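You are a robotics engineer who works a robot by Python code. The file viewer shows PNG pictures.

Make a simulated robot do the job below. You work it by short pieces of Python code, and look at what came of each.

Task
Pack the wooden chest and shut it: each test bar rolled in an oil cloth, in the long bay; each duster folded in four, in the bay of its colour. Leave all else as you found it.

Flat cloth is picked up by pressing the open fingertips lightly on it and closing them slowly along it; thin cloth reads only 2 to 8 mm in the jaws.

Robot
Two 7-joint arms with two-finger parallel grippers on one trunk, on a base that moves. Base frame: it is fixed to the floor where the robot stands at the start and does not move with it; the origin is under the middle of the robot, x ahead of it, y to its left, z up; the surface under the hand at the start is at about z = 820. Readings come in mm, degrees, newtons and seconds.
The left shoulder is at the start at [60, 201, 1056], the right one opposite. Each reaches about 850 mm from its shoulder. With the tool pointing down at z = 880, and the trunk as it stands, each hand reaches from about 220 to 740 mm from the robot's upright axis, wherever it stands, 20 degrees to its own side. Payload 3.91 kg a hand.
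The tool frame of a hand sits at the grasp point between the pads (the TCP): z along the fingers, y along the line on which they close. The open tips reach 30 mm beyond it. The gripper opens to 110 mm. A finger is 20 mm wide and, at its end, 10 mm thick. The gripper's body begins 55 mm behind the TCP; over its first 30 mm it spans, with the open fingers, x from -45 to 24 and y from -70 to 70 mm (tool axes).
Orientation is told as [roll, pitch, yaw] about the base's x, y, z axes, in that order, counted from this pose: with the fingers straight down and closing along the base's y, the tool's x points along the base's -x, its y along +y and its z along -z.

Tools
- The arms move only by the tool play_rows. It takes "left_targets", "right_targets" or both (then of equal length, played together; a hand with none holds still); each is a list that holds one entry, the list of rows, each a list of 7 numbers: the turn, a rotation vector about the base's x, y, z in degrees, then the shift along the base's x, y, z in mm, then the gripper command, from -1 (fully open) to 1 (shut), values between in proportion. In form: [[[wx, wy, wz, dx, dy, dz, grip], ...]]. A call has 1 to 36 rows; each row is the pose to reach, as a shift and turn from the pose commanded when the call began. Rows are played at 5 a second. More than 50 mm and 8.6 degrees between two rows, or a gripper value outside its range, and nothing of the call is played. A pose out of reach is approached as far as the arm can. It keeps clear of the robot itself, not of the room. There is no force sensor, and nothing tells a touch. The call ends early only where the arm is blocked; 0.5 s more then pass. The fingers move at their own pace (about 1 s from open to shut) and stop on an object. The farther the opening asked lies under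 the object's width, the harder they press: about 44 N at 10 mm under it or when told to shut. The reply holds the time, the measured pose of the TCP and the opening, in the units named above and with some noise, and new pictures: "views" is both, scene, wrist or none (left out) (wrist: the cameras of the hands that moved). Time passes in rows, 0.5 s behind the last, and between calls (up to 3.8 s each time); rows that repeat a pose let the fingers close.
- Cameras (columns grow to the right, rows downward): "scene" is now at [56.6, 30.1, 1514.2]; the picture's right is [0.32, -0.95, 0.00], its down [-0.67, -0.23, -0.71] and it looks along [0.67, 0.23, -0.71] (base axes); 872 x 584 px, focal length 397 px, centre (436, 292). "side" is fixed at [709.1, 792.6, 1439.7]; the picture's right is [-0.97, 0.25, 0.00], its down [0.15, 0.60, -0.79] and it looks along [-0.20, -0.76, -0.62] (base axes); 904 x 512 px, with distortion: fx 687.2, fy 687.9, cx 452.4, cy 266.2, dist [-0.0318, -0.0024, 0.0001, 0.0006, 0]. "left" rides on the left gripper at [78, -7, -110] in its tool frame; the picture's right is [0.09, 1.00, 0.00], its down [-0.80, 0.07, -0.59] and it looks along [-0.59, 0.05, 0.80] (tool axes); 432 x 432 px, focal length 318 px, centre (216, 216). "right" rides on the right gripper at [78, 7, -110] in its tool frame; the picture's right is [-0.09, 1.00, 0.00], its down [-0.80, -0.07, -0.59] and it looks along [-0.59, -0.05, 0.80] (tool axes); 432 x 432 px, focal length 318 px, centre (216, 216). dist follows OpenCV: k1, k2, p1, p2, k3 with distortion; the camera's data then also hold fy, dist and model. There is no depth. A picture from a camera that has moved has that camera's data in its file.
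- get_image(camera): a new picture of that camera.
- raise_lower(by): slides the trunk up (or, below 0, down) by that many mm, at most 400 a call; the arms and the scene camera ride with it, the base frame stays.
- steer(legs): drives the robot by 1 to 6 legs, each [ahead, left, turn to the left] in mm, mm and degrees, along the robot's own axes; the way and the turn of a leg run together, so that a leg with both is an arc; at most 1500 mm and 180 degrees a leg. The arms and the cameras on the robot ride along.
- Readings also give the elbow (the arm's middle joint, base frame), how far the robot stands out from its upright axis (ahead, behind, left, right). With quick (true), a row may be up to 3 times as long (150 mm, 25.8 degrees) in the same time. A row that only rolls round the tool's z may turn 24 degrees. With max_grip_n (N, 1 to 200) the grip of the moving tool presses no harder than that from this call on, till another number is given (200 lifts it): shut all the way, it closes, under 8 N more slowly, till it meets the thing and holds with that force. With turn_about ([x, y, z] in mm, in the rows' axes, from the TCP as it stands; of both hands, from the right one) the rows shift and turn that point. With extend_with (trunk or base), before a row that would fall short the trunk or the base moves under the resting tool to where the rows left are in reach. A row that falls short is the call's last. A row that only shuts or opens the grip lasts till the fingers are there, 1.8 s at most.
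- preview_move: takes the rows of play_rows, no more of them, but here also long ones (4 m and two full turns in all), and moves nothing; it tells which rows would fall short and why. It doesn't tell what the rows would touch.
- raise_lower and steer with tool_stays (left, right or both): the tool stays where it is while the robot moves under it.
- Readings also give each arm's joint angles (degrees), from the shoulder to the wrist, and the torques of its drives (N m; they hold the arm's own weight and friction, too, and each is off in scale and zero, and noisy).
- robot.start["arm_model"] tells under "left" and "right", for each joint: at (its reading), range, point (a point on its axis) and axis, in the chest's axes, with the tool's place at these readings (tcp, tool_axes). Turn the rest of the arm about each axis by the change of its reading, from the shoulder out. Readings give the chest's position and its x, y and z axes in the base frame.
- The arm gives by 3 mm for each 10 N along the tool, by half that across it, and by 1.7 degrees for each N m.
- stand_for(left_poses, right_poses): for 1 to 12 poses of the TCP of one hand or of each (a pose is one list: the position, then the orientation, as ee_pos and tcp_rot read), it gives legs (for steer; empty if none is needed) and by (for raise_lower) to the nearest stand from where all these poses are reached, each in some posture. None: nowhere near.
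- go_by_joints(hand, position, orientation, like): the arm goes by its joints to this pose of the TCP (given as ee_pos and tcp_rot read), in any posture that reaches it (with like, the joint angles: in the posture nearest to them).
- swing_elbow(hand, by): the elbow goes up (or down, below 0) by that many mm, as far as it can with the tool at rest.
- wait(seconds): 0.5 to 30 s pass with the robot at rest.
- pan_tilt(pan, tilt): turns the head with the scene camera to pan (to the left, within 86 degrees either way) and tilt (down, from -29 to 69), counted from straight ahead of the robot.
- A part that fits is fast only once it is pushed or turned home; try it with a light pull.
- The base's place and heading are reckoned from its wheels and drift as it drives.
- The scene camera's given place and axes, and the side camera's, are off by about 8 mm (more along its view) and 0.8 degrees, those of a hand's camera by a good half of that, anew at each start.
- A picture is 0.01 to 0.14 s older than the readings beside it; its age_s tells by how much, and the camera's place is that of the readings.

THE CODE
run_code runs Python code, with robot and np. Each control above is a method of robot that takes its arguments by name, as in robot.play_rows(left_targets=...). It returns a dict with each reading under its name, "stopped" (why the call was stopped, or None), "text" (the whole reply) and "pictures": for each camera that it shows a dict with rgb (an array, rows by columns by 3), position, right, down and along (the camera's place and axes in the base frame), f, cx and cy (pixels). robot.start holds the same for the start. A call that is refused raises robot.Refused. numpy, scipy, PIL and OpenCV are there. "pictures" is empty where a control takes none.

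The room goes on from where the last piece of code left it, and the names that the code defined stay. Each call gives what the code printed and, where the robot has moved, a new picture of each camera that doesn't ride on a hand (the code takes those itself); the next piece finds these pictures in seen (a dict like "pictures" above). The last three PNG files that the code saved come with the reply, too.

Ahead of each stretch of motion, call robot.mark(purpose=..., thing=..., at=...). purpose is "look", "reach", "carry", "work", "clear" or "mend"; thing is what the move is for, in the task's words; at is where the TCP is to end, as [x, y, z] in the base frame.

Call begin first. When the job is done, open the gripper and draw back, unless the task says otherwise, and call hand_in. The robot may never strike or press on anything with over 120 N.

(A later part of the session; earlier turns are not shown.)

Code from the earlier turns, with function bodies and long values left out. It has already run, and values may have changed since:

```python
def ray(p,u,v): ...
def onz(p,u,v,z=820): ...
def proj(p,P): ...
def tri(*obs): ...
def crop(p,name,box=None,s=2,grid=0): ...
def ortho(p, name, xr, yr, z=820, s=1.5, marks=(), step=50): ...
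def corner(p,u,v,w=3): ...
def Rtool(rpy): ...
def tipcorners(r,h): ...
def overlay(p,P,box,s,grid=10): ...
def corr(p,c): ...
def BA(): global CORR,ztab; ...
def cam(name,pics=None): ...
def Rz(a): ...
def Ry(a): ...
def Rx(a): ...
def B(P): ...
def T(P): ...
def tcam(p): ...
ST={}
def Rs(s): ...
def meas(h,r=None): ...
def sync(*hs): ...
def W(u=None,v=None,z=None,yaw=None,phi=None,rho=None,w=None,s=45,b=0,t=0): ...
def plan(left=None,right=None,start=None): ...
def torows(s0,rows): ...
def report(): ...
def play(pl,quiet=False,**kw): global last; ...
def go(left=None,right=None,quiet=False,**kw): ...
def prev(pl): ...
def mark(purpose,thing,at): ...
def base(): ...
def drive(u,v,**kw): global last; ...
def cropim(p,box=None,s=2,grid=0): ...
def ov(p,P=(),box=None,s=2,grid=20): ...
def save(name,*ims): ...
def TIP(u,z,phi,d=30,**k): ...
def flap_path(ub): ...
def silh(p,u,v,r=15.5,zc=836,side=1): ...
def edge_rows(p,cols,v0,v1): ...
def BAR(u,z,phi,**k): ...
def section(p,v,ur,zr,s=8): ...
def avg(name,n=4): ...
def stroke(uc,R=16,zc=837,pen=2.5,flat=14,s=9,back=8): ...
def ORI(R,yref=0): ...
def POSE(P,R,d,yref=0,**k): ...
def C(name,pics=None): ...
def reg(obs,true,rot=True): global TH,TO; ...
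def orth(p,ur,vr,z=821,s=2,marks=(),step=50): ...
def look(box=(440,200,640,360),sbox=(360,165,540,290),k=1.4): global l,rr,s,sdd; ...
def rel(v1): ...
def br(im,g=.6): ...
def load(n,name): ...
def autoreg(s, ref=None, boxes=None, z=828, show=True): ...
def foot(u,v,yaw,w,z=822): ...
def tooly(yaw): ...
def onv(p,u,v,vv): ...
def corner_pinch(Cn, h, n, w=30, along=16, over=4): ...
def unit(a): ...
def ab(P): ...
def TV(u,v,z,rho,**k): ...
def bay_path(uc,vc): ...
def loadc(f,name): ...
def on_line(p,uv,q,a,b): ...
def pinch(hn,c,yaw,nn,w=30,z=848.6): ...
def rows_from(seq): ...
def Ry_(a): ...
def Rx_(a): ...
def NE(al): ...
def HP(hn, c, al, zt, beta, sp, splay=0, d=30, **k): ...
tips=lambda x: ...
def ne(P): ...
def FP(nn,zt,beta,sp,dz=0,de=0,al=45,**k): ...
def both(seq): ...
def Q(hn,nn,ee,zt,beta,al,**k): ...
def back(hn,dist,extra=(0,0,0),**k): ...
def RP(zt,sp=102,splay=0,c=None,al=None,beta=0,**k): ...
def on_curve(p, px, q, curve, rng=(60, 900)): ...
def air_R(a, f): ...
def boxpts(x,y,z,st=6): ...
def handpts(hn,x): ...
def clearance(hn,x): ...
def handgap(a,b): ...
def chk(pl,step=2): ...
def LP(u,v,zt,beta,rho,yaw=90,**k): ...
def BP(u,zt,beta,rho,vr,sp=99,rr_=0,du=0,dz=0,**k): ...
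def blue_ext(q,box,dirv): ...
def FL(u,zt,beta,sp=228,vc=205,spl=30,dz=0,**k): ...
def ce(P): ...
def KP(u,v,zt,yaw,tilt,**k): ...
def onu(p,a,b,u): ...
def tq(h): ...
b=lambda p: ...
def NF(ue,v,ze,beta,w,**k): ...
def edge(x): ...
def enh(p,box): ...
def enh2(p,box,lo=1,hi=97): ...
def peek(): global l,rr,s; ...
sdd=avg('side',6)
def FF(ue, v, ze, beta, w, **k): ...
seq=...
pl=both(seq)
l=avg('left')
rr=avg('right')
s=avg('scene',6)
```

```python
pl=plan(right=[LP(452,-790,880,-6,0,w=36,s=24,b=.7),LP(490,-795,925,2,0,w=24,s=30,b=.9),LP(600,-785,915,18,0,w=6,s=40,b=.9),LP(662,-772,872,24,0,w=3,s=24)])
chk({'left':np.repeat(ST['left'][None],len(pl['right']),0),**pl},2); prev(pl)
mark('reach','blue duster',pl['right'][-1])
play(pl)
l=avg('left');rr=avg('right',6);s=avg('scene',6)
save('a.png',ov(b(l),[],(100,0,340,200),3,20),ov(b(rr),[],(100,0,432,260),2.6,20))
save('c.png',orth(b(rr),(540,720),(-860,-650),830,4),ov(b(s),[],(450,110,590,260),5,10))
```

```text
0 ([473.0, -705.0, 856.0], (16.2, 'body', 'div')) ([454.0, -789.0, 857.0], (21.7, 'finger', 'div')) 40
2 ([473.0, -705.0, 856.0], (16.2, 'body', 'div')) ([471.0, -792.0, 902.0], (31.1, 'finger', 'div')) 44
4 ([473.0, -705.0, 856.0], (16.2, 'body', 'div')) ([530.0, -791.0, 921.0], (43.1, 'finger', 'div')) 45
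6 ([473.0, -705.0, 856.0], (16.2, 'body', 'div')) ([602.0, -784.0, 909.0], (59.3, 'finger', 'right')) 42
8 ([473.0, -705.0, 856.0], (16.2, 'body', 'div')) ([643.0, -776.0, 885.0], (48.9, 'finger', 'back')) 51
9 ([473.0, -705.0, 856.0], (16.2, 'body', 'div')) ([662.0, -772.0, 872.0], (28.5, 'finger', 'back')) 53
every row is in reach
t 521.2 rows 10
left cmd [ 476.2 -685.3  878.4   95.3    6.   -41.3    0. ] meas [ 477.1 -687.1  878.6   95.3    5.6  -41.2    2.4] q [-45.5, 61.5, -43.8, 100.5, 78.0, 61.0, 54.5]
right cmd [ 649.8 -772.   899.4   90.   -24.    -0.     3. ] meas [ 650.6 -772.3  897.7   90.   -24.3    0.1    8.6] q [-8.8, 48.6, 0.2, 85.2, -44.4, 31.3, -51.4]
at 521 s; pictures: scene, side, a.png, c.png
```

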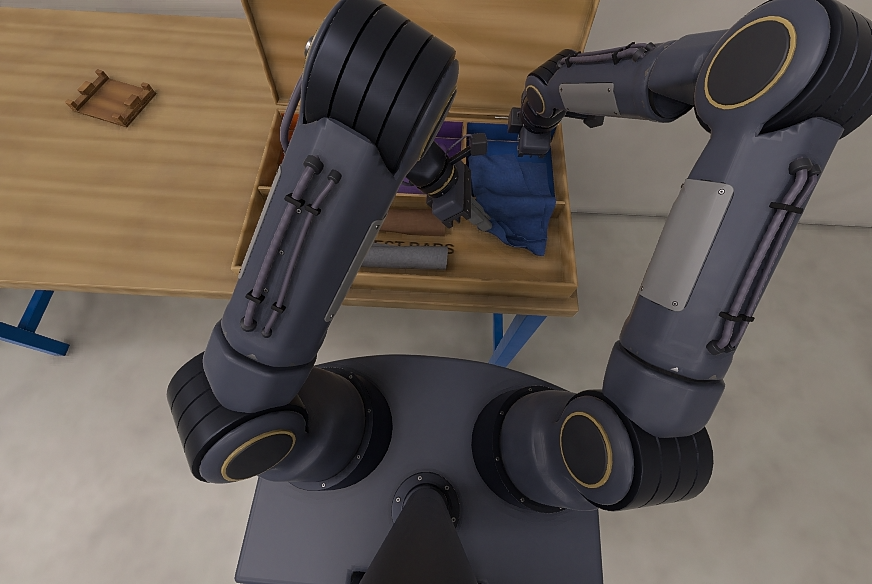

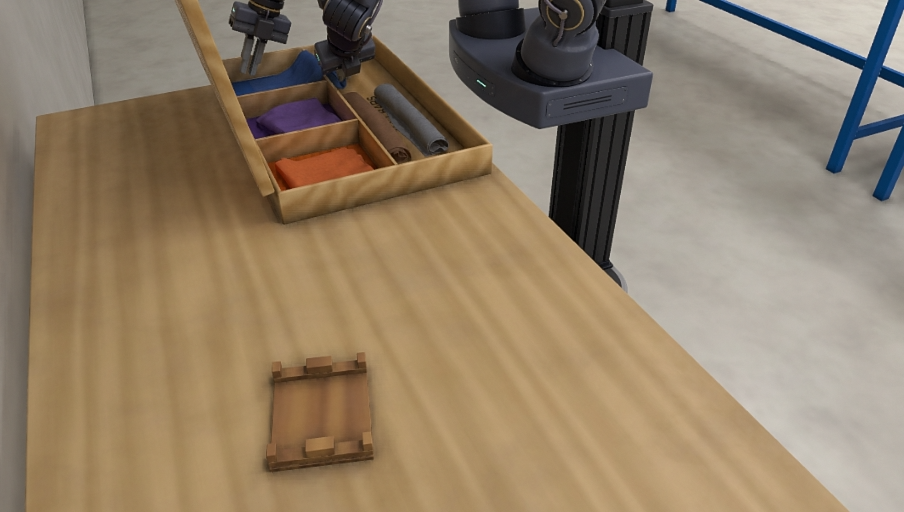

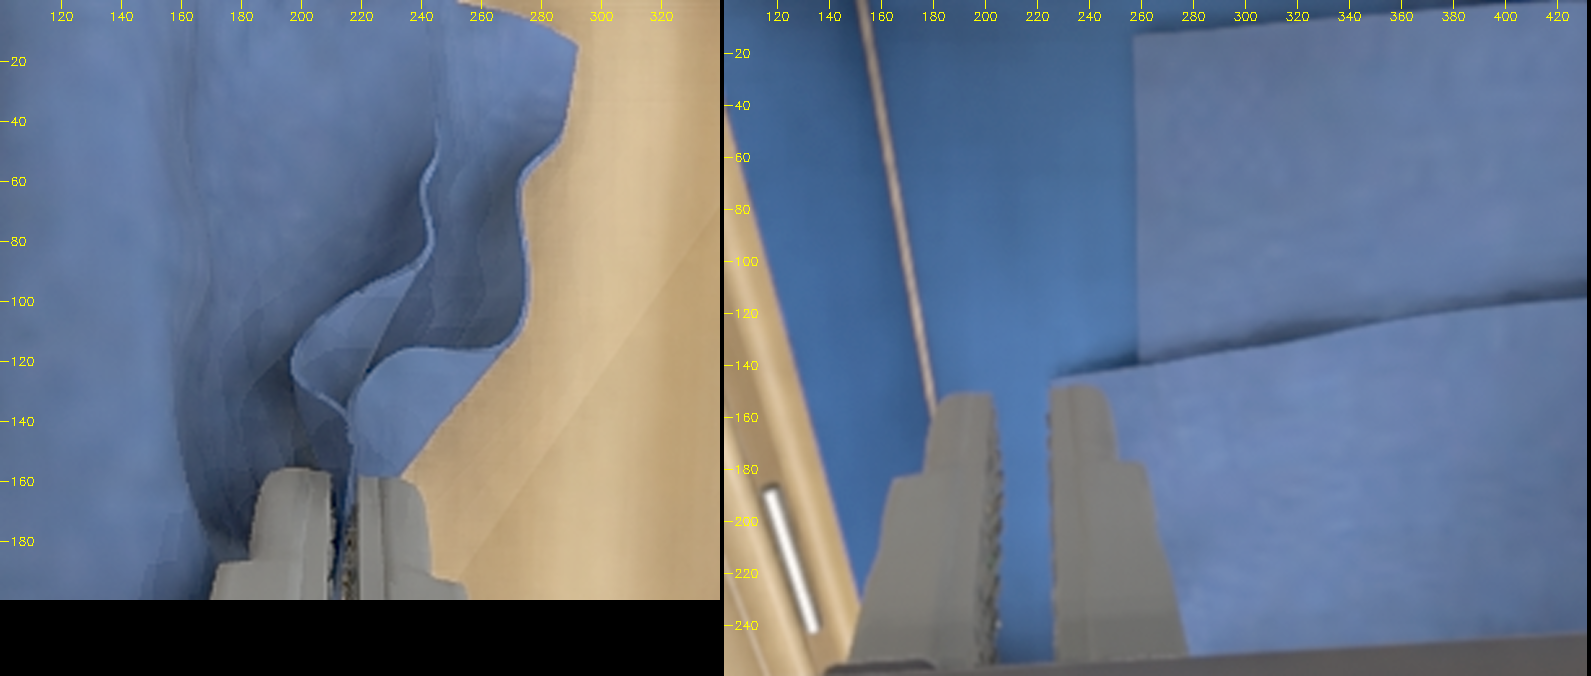

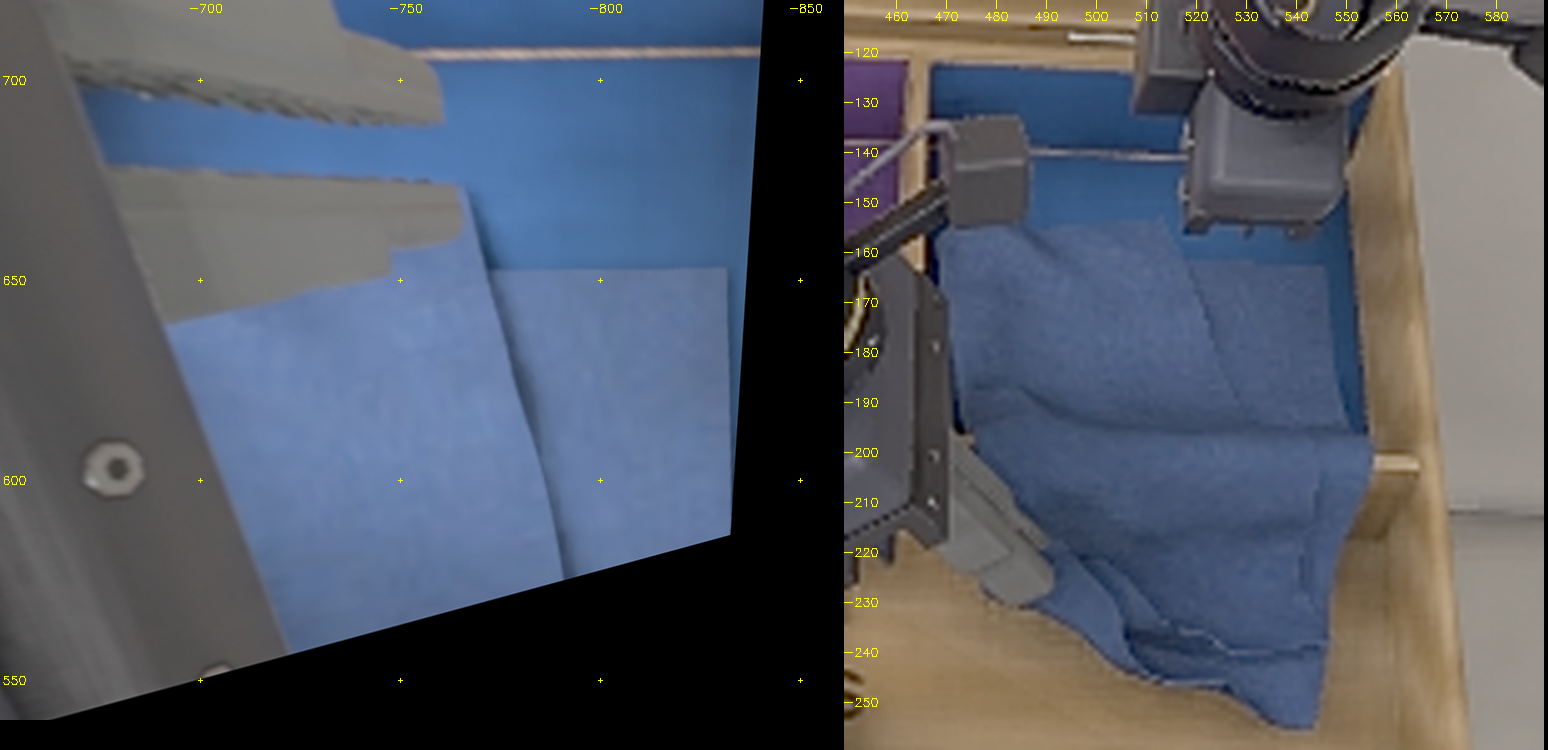

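```python
pl=plan(right=[NF(662.5,-753,836,24,0,s=16,b=.6),NF(662.5,-753,826.3,24,0,t=2),NF(660,-785,826.3,24,0,s=9,b=.8),NF(653,-816,826.3,24,0,s=9)])
chk({'left':np.repeat(ST['left'][None],len(pl['right']),0),**pl},3)
mark('work','blue duster',pl['right'][-1])
play(pl); print(edge(meas('right')),tq('right'))
l=avg('left');rr=avg('right',6);s=avg('scene',6)
save('a.png',ov(b(l),[],(100,0,340,200),3,20),ov(b(rr),[],(100,0,432,260),2.6,20))
save('c.png',orth(b(rr),(540,720),(-860,-650),830,4),ov(b(s),[],(450,110,590,260),5,10))
```

```text
0 ([473.0, -705.0, 856.0], (16.2, 'body', 'div')) ([666.0, -765.0, 860.0], (24.5, 'finger', 'back')) 48
3 ([473.0, -705.0, 856.0], (16.2, 'body', 'div')) ([673.0, -753.0, 835.0], (17.7, 'finger', 'back')) 36
6 ([473.0, -705.0, 856.0], (16.2, 'body', 'div')) ([672.0, -769.0, 831.0], (19.0, 'finger', 'back')) 45
9 ([473.0, -705.0, 856.0], (16.2, 'body', 'div')) ([668.0, -793.0, 831.0], (22.0, 'finger', 'back')) 62
12 ([473.0, -705.0, 856.0], (16.2, 'body', 'div')) ([663.0, -816.0, 831.0], (6.8, 'body', 'right')) 79
t 524.2 rows 13
left cmd [ 476.2 -685.3  878.4   95.3    6.   -41.3    0. ] meas [ 477.1 -687.2  878.6   95.3    5.7  -41.2    2.4] q [-45.5, 61.5, -43.8, 100.5, 78.0, 61.0, 54.5]
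right cmd [ 651.1 -816.   858.3   90.   -24.    -0.     0. ] meas [ 651.1 -816.7  858.9   90.1  -24.3    0.2    0. ] q [-2.6, 50.8, -0.5, 85.9, -45.8, 25.6, -54.8]
[ 653.2 -816.6  826.9] [ -5.  -15.    2.1  -3.8  -0.    0.1  -0.1]
at 524 s; pictures: scene, side, a.png, c.png
```

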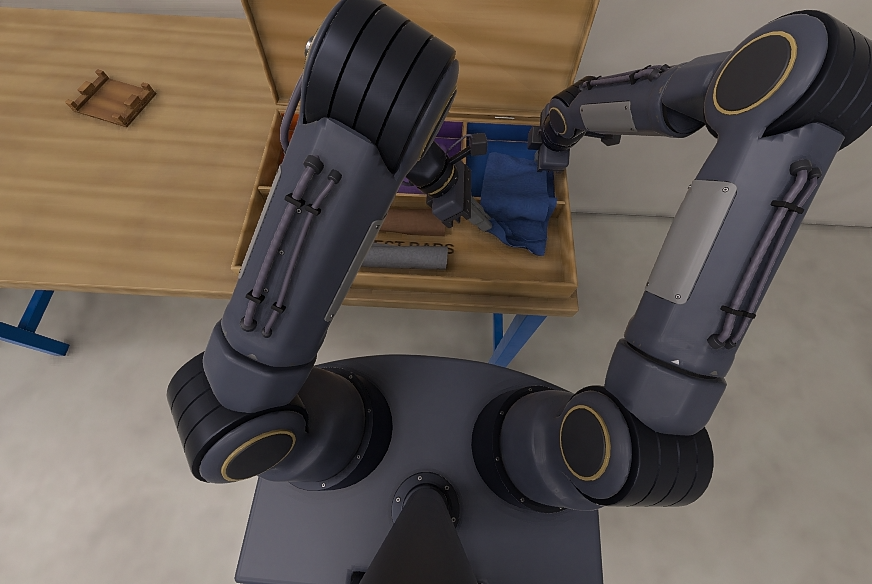

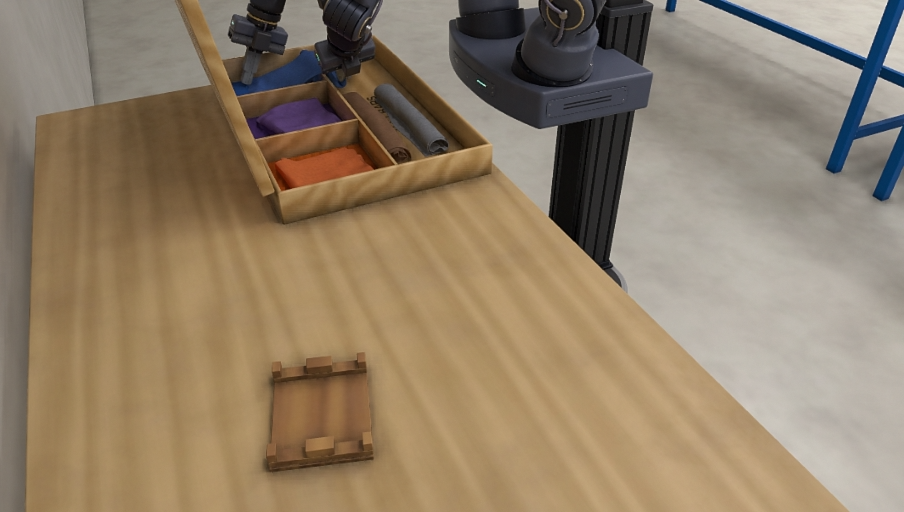

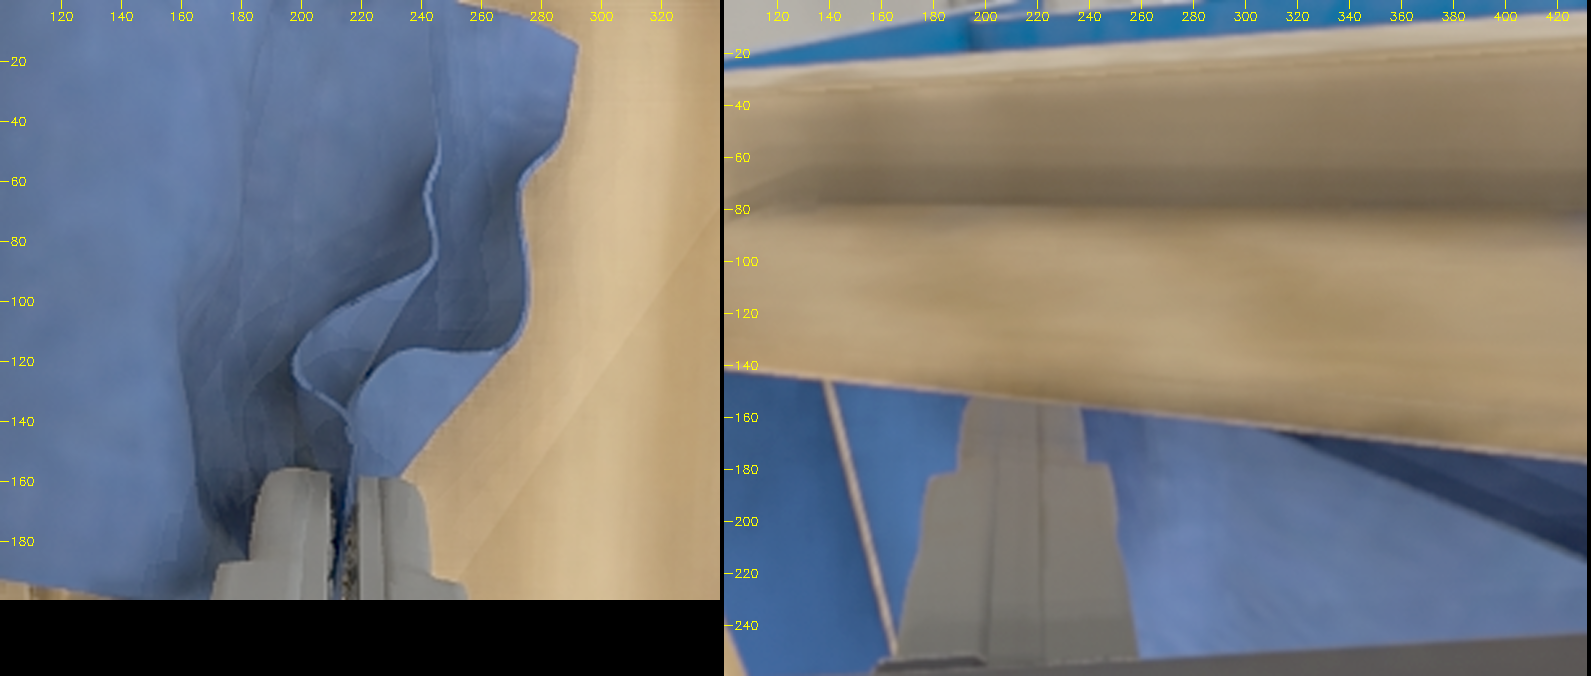

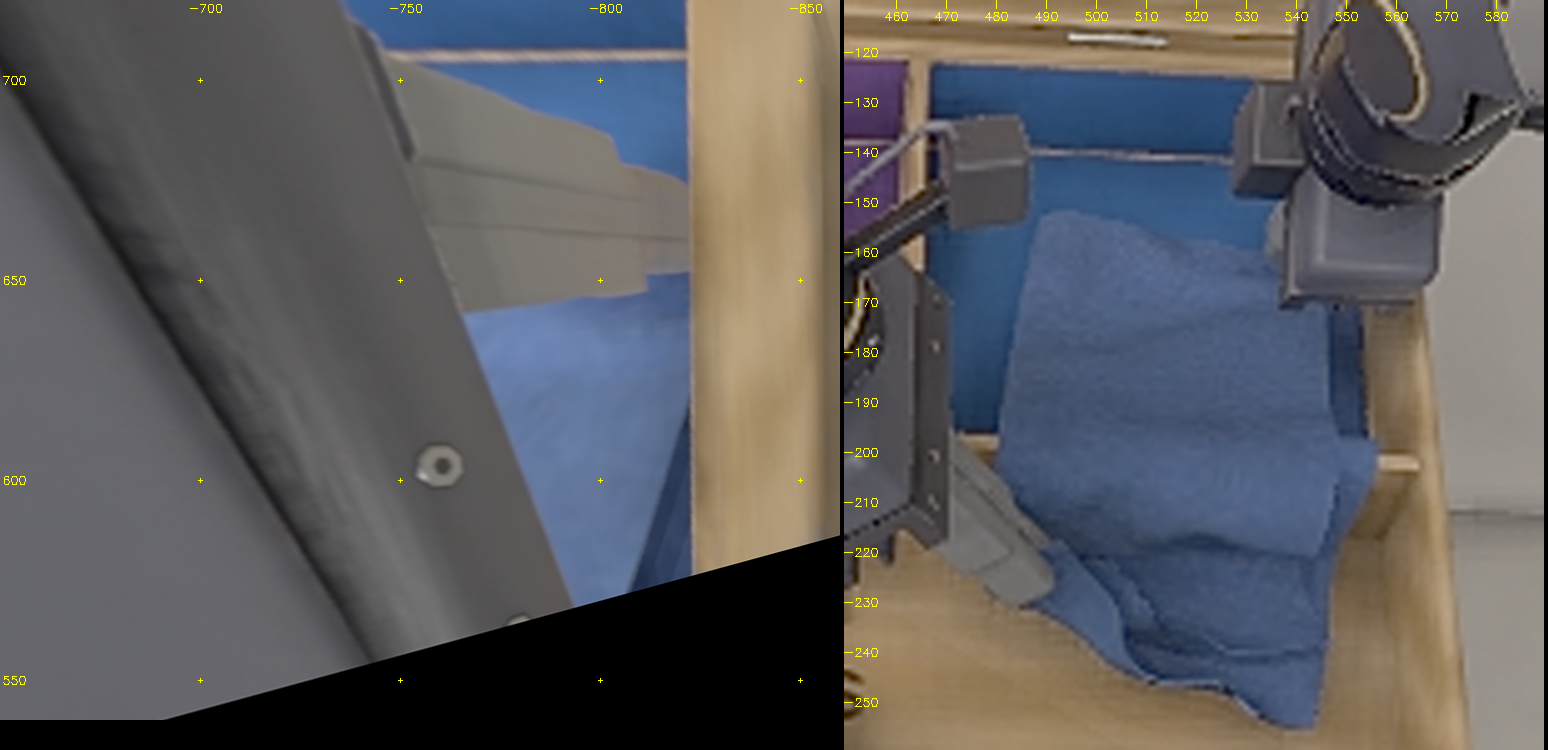

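```python
pl=plan(right=[LP(660,-812,848,23,0,s=12,b=.6),LP(622,-782,905,14,0,w=30,s=26)])
chk({'left':np.repeat(ST['left'][None],len(pl['right']),0),**pl},2)
mark('reach','blue duster',pl['right'][-1])
play(pl)
l=avg('left');rr=avg('right',6);s=avg('scene',6)
save('a.png',ov(b(rr),[],(0,0,432,260),2.6,20))
save('c.png',orth(b(rr),(500,720),(-860,-650),830,3.5),ov(b(s),[],(450,110,590,260),5,10))
```

```text
0 ([473.0, -705.0, 856.0], (16.2, 'body', 'div')) ([661.0, -814.0, 841.0], (17.2, 'body', 'right')) 80
2 ([473.0, -705.0, 856.0], (16.2, 'body', 'div')) ([645.0, -800.0, 870.0], (34.7, 'finger', 'right')) 73
4 ([473.0, -705.0, 856.0], (16.2, 'body', 'div')) ([622.0, -782.0, 905.0], (58.0, 'finger', 'right')) 56
t 525.7 rows 5
left cmd [ 476.2 -685.3  878.4   95.3    6.   -41.3    0. ] meas [ 477.1 -687.1  878.6   95.3    5.7  -41.2    2.4] q [-45.5, 61.5, -43.8, 100.5, 78.0, 61.0, 54.5]
right cmd [ 614.7 -782.   934.1   90.   -14.    -0.    30. ] meas [ 614.2 -783.   934.4   90.1  -14.1    0.2   29.7] q [-5.0, 43.2, 7.1, 84.5, -36.9, 47.0, -60.0]
at 526 s; pictures: scene, side, a.png, c.png
```

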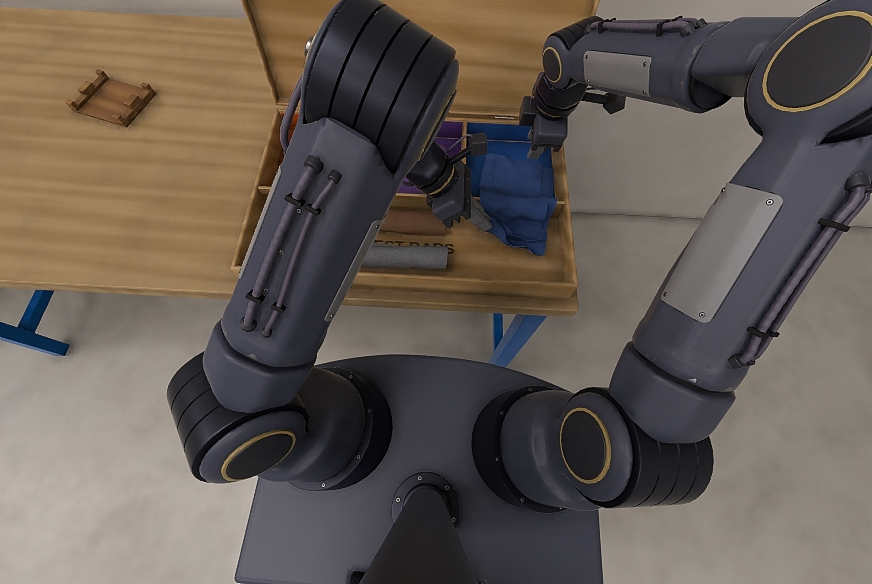

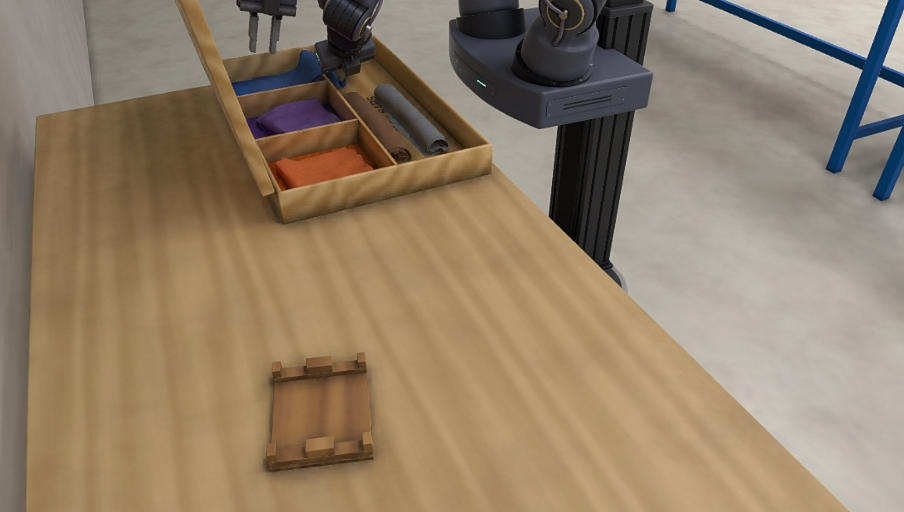

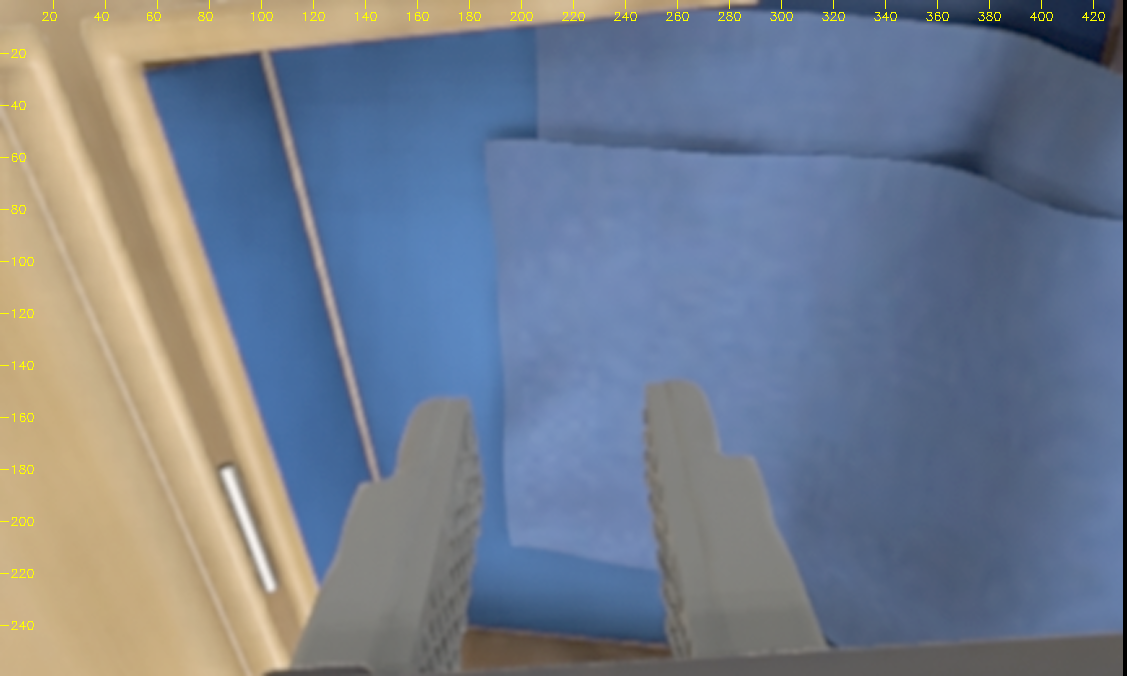

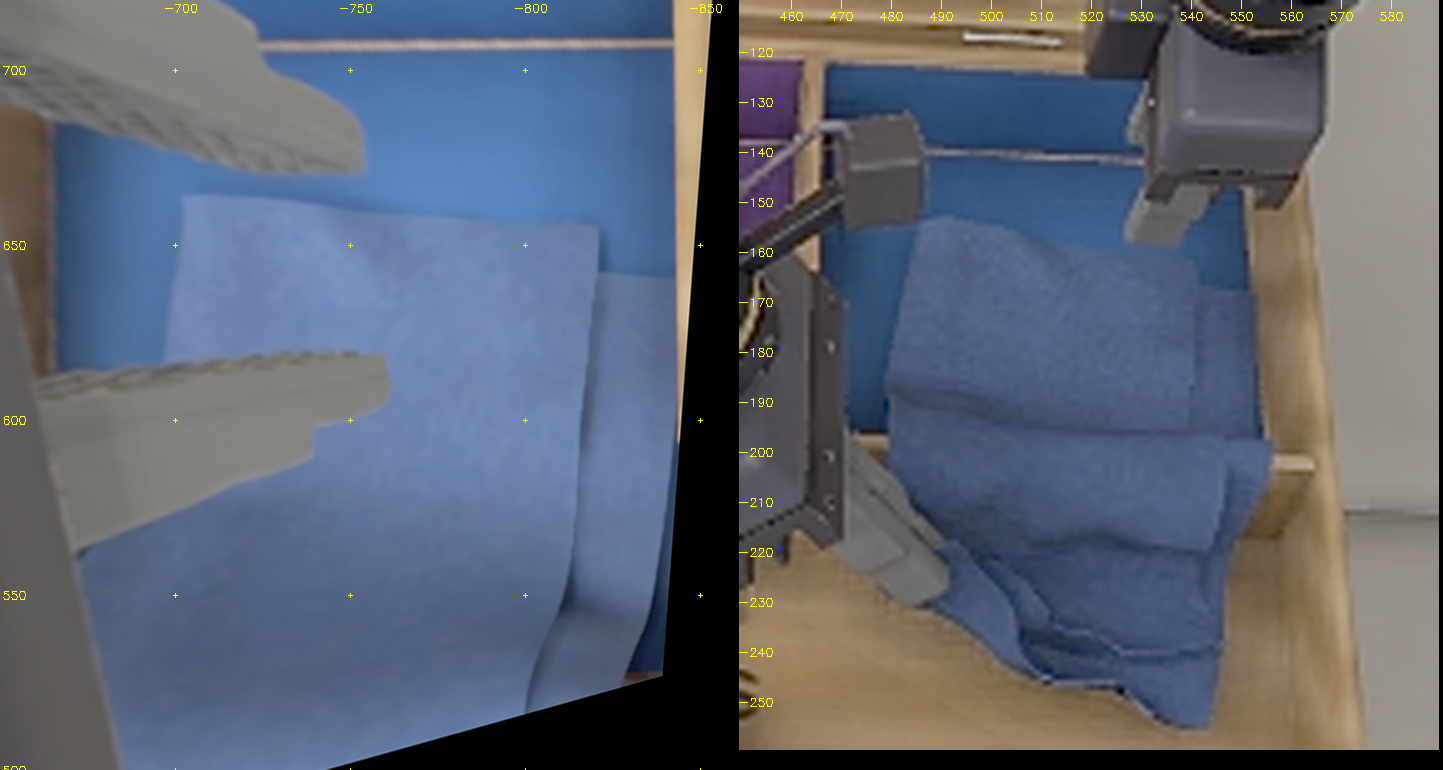

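```python
pl=plan(right=[NF(648,-797,842,18,0,s=22,b=.6),NF(648,-797,826.7,18,0,t=2),NF(644,-823,826.7,18,0,s=8),NF(644,-821,846,17,0,s=12,b=.6),LP(600,-790,912,10,0,w=30,s=28)])
chk({'left':np.repeat(ST['left'][None],len(pl['right']),0),**pl},1)
```

```text
0 ([473.0, -705.0, 856.0], (16.2, 'body', 'div')) ([632.0, -786.0, 889.0], (49.6, 'finger', 'right')) 64
1 ([473.0, -705.0, 856.0], (16.2, 'body', 'div')) ([642.0, -790.0, 873.0], (42.4, 'body', 'lid')) 69
2 ([473.0, -705.0, 856.0], (16.2, 'body', 'div')) ([652.0, -794.0, 857.0], (32.1, 'body', 'lid')) 73
3 ([473.0, -705.0, 856.0], (16.2, 'body', 'div')) ([658.0, -797.0, 844.0], (25.1, 'body', 'lid')) 75
4 ([473.0, -705.0, 856.0], (16.2, 'body', 'div')) ([659.0, -797.0, 837.0], (23.5, 'body', 'lid')) 74
5 ([473.0, -705.0, 856.0], (16.2, 'body', 'div')) ([659.0, -797.0, 830.0], (22.5, 'body', 'lid')) 73
6 ([473.0, -705.0, 856.0], (16.2, 'body', 'div')) ([658.0, -804.0, 830.0], (22.4, 'body', 'right')) 78
7 ([473.0, -705.0, 856.0], (16.2, 'body', 'div')) ([657.0, -810.0, 830.0], (17.8, 'body', 'right')) 83
8 ([473.0, -705.0, 856.0], (16.2, 'body', 'div')) ([656.0, -816.0, 830.0], (14.7, 'body', 'right')) 88
9 ([473.0, -705.0, 856.0], (16.2, 'body', 'div')) ([655.0, -823.0, 830.0], (11.0, 'finger', 'right')) 93
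10 ([473.0, -705.0, 856.0], (16.2, 'body', 'div')) ([655.0, -822.0, 841.0], (12.2, 'finger', 'right')) 95
11 ([473.0, -705.0, 856.0], (16.2, 'body', 'div')) ([649.0, -818.0, 855.0], (16.0, 'finger', 'right')) 93
12 ([473.0, -705.0, 856.0], (16.2, 'body', 'div')) ([633.0, -809.0, 874.0], (26.2, 'finger', 'right')) 82
13 ([473.0, -705.0, 856.0], (16.2, 'body', 'div')) ([617.0, -799.0, 893.0], (38.0, 'finger', 'right')) 68
14 ([473.0, -705.0, 856.0], (16.2, 'body', 'div')) ([600.0, -790.0, 912.0], (55.4, 'finger', 'right')) 56
at 526 s; pictures: none, as the robot has not moved
```

```python
pl=plan(right=[NF(648,-797,842,18,0,s=20,b=.6),NF(648,-797,826.7,18,0,t=2),NF(644,-823,826.7,18,0,s=8),NF(644,-821,846,17,0,s=12,b=.6),LP(600,-790,912,10,0,w=30,s=28)])
pl['right'][:3,6]=[10,0,0]
mark('work','blue duster',pl['right'][9])
play(pl)
l=avg('left');rr=avg('right',6);s=avg('scene',6)
save('a.png',ov(b(l),[],(100,0,340,200),3,20),ov(b(rr),[],(0,0,432,260),2,20))
save('c.png',orth(b(rr),(500,720),(-860,-650),830,3.5),ov(b(s),[],(450,110,590,260),5,10))
```

```text
t 529.2 rows 15
left cmd [ 476.2 -685.3  878.4   95.3    6.   -41.3    0. ] meas [ 477.1 -687.2  878.7   95.3    5.7  -41.2    2.4] q [-45.5, 61.5, -43.8, 100.4, 78.0, 61.0, 54.5]
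right cmd [ 594.8 -790.   941.5   90.   -10.    -0.    30. ] meas [ 592.4 -790.5  941.7   90.   -10.1   -0.1   30.2] q [-3.9, 41.2, 8.3, 85.8, -34.9, 51.5, -61.8]
at 529 s; pictures: scene, side, a.png, c.png
```

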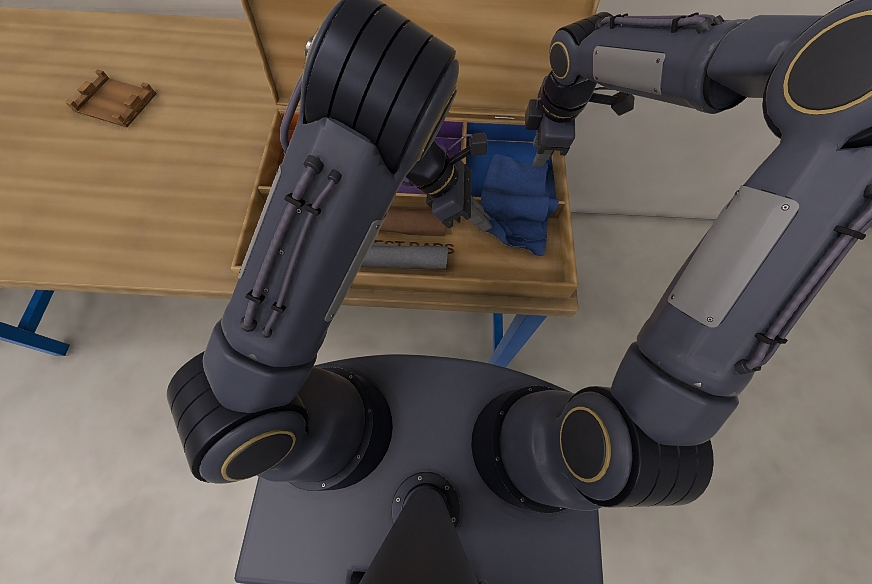

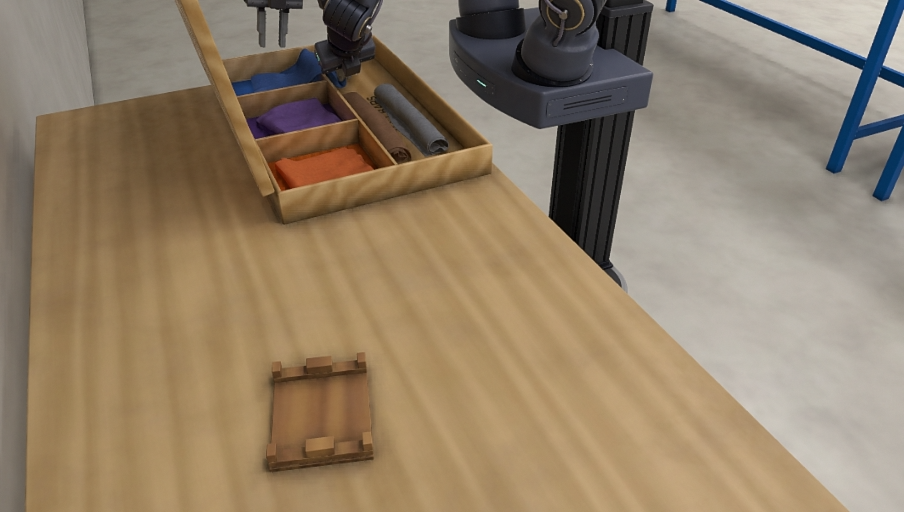

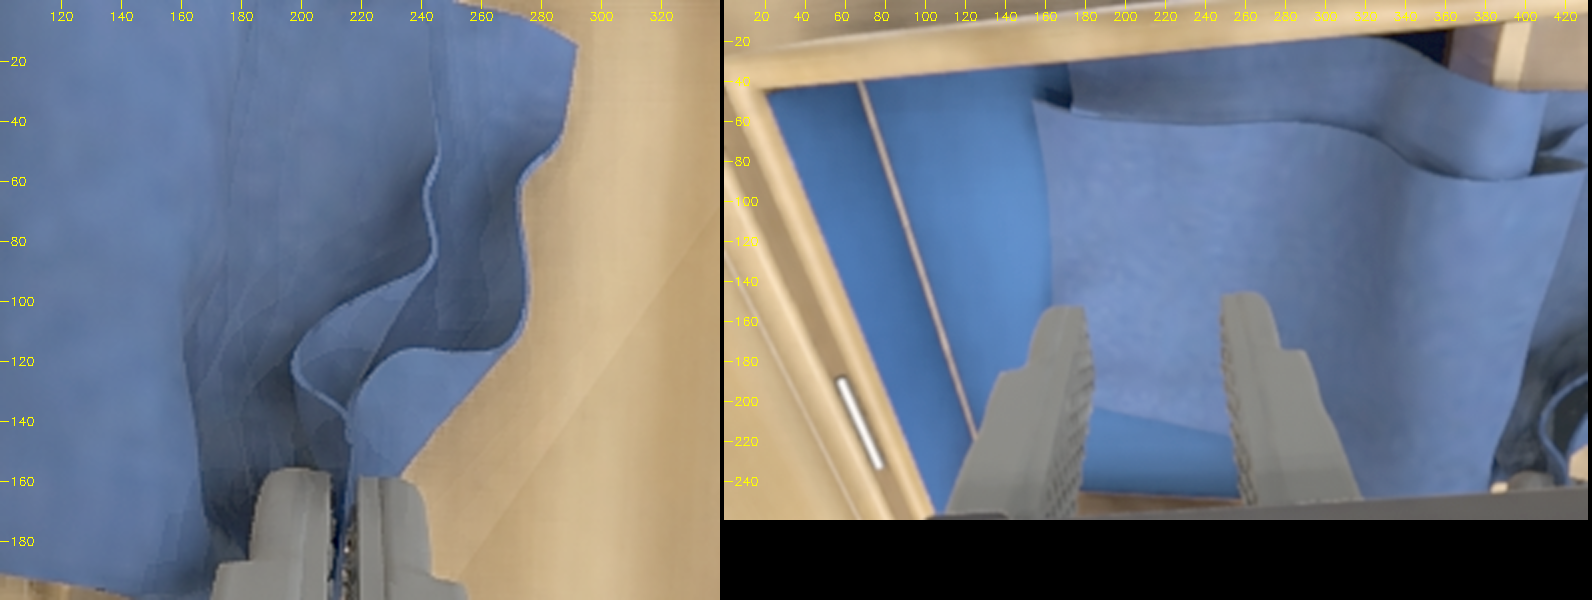

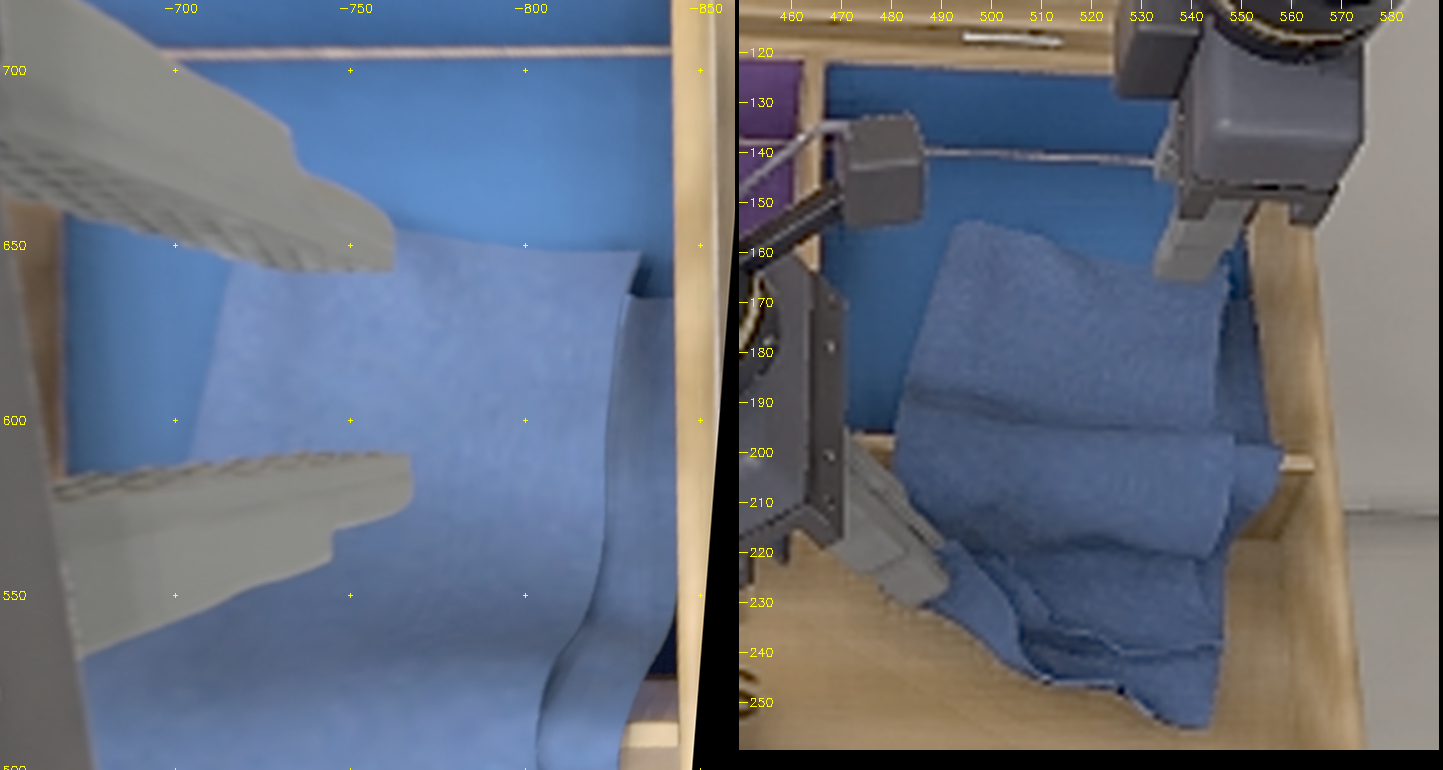

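```python
pl=plan(right=[LP(500,-792,918,2,0,w=40,s=40,b=.9),LP(466,-792,888,0,0,w=42,s=24)])
chk({'left':np.repeat(ST['left'][None],len(pl['right']),0),**pl},2)
mark('reach','blue duster',pl['right'][-1])
play(pl)
l=avg('left',6);rr=avg('right',6);s=avg('scene',6)
save('a.png',ov(b(l),[],(140,0,340,200),3.5,20),ov(b(rr),[],(120,0,340,260),3,20))
save('c.png',orth(b(rr),(400,540),(-860,-680),830,4.5,step=20),orth(b(l),(400,540),(-860,-680),830,4.5,step=20))
```

```text
0 ([473.0, -705.0, 856.0], (16.2, 'body', 'div')) ([565.0, -791.0, 914.0], (39.6, 'finger', 'div')) 44
2 ([473.0, -705.0, 856.0], (16.2, 'body', 'div')) ([500.0, -792.0, 913.0], (38.3, 'finger', 'div')) 45
4 ([473.0, -705.0, 856.0], (16.2, 'body', 'div')) ([466.0, -792.0, 888.0], (20.4, 'finger', 'div')) 43
t 530.6 rows 5
left cmd [ 476.2 -685.3  878.4   95.3    6.   -41.3    0. ] meas [ 477.2 -687.3  878.6   95.3    5.7  -41.2    2.4] q [-45.5, 61.5, -43.8, 100.4, 78.0, 61.0, 54.6]
right cmd [ 466. -792.  918.   90.    0.   -0.   42.] meas [ 466.5 -792.1  919.2   90.2   -0.    -0.2   42.4] q [-3.7, 31.8, 8.3, 107.8, -32.8, 49.5, -57.1]
at 531 s; pictures: scene, side, a.png, c.png
```

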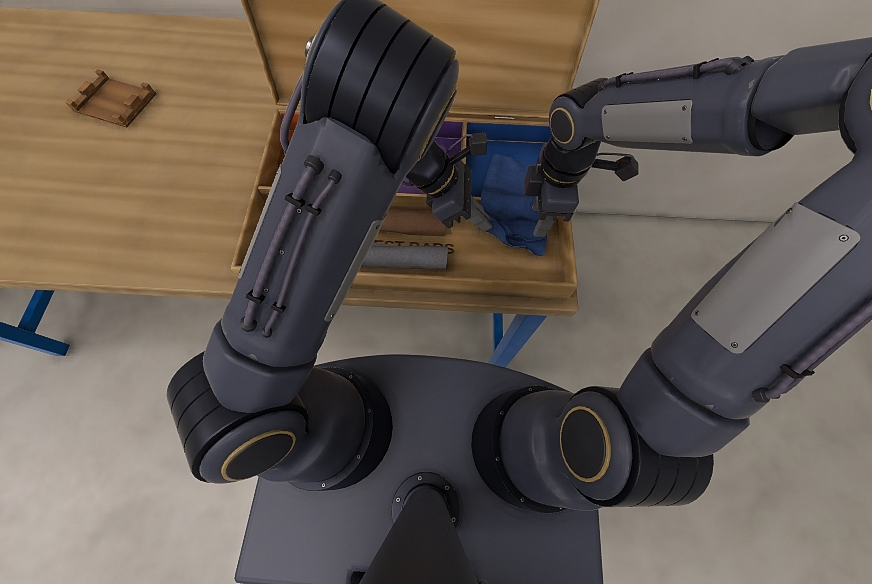

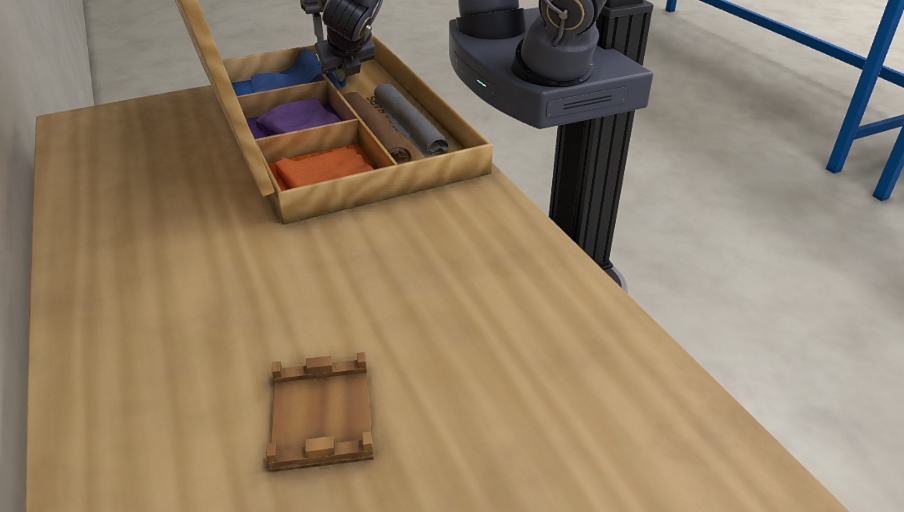

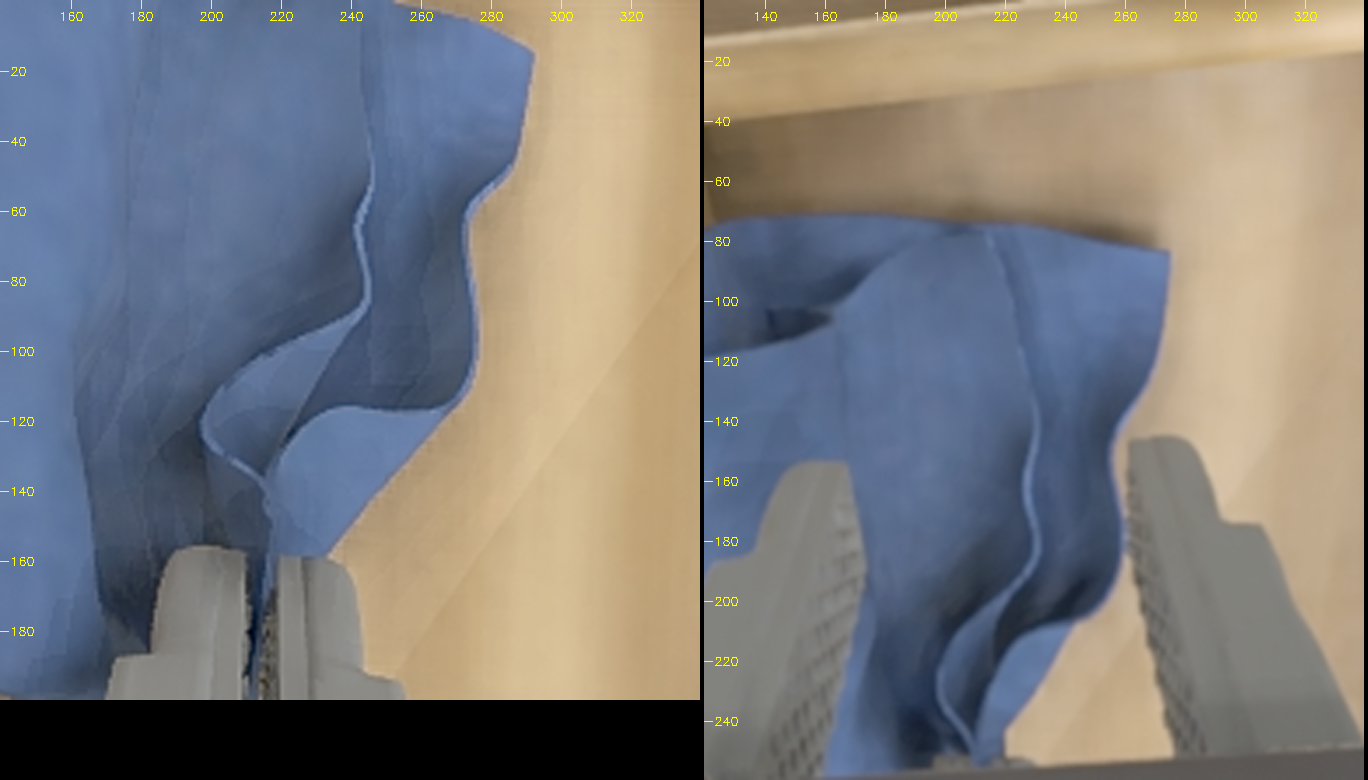

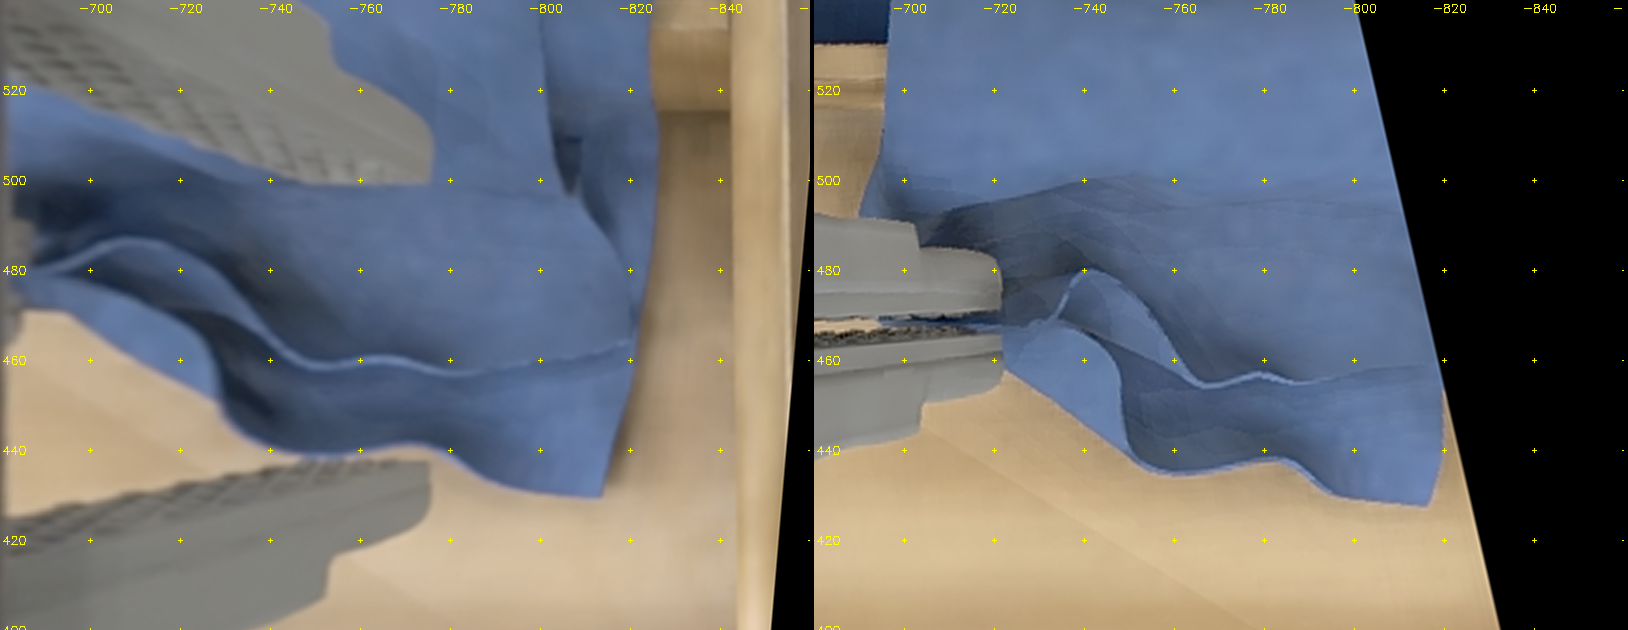

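```python
pl=plan(right=[LP(451,-790,845,1,0,w=54,s=18,b=.6),LP(451,-790,827,2,0,w=54,s=10),W(t=1)])
chk({'left':np.repeat(ST['left'][None],len(pl['right']),0),**pl},2)
mark('reach','blue duster',pl['right'][-1])
play(pl); print(tips(meas('right')),tq('right'))
l=avg('left',4);rr=avg('right',4)
save('a.png',ov(b(l),[],(140,0,340,200),3.5,20),ov(b(rr),[],(120,40,340,260),3,20))
```

```text
0 ([473.0, -705.0, 856.0], (16.2, 'body', 'div')) ([461.0, -791.0, 873.0], (19.1, 'finger', 'div')) 42
2 ([473.0, -705.0, 856.0], (16.2, 'body', 'div')) ([452.0, -790.0, 845.0], (19.1, 'finger', 'div')) 42
4 ([473.0, -705.0, 856.0], (16.2, 'body', 'div')) ([451.0, -790.0, 827.0], (19.9, 'finger', 'div')) 43
5 ([473.0, -705.0, 856.0], (16.2, 'body', 'div')) ([451.0, -790.0, 827.0], (19.9, 'finger', 'div')) 43
t 532.0 rows 6
left cmd [ 476.2 -685.3  878.4   95.3    6.   -41.3    0. ] meas [ 477.1 -687.2  878.7   95.3    5.7  -41.2    2.4] q [-45.5, 61.5, -43.8, 100.4, 78.0, 61.0, 54.5]
right cmd [ 450. -790.  857.   90.   -2.   -0.   54.] meas [ 449.1 -789.7  858.6   90.1   -2.3    0.1   53.5] q [-5.0, 37.5, 3.2, 114.5, -40.4, 35.2, -49.5]
[ 450.3 -789.7  828.6] [ -4.6 -10.3   2.3  -1.7   0.1   0.3   0. ]
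at 532 s; pictures: scene, side, a.png
```

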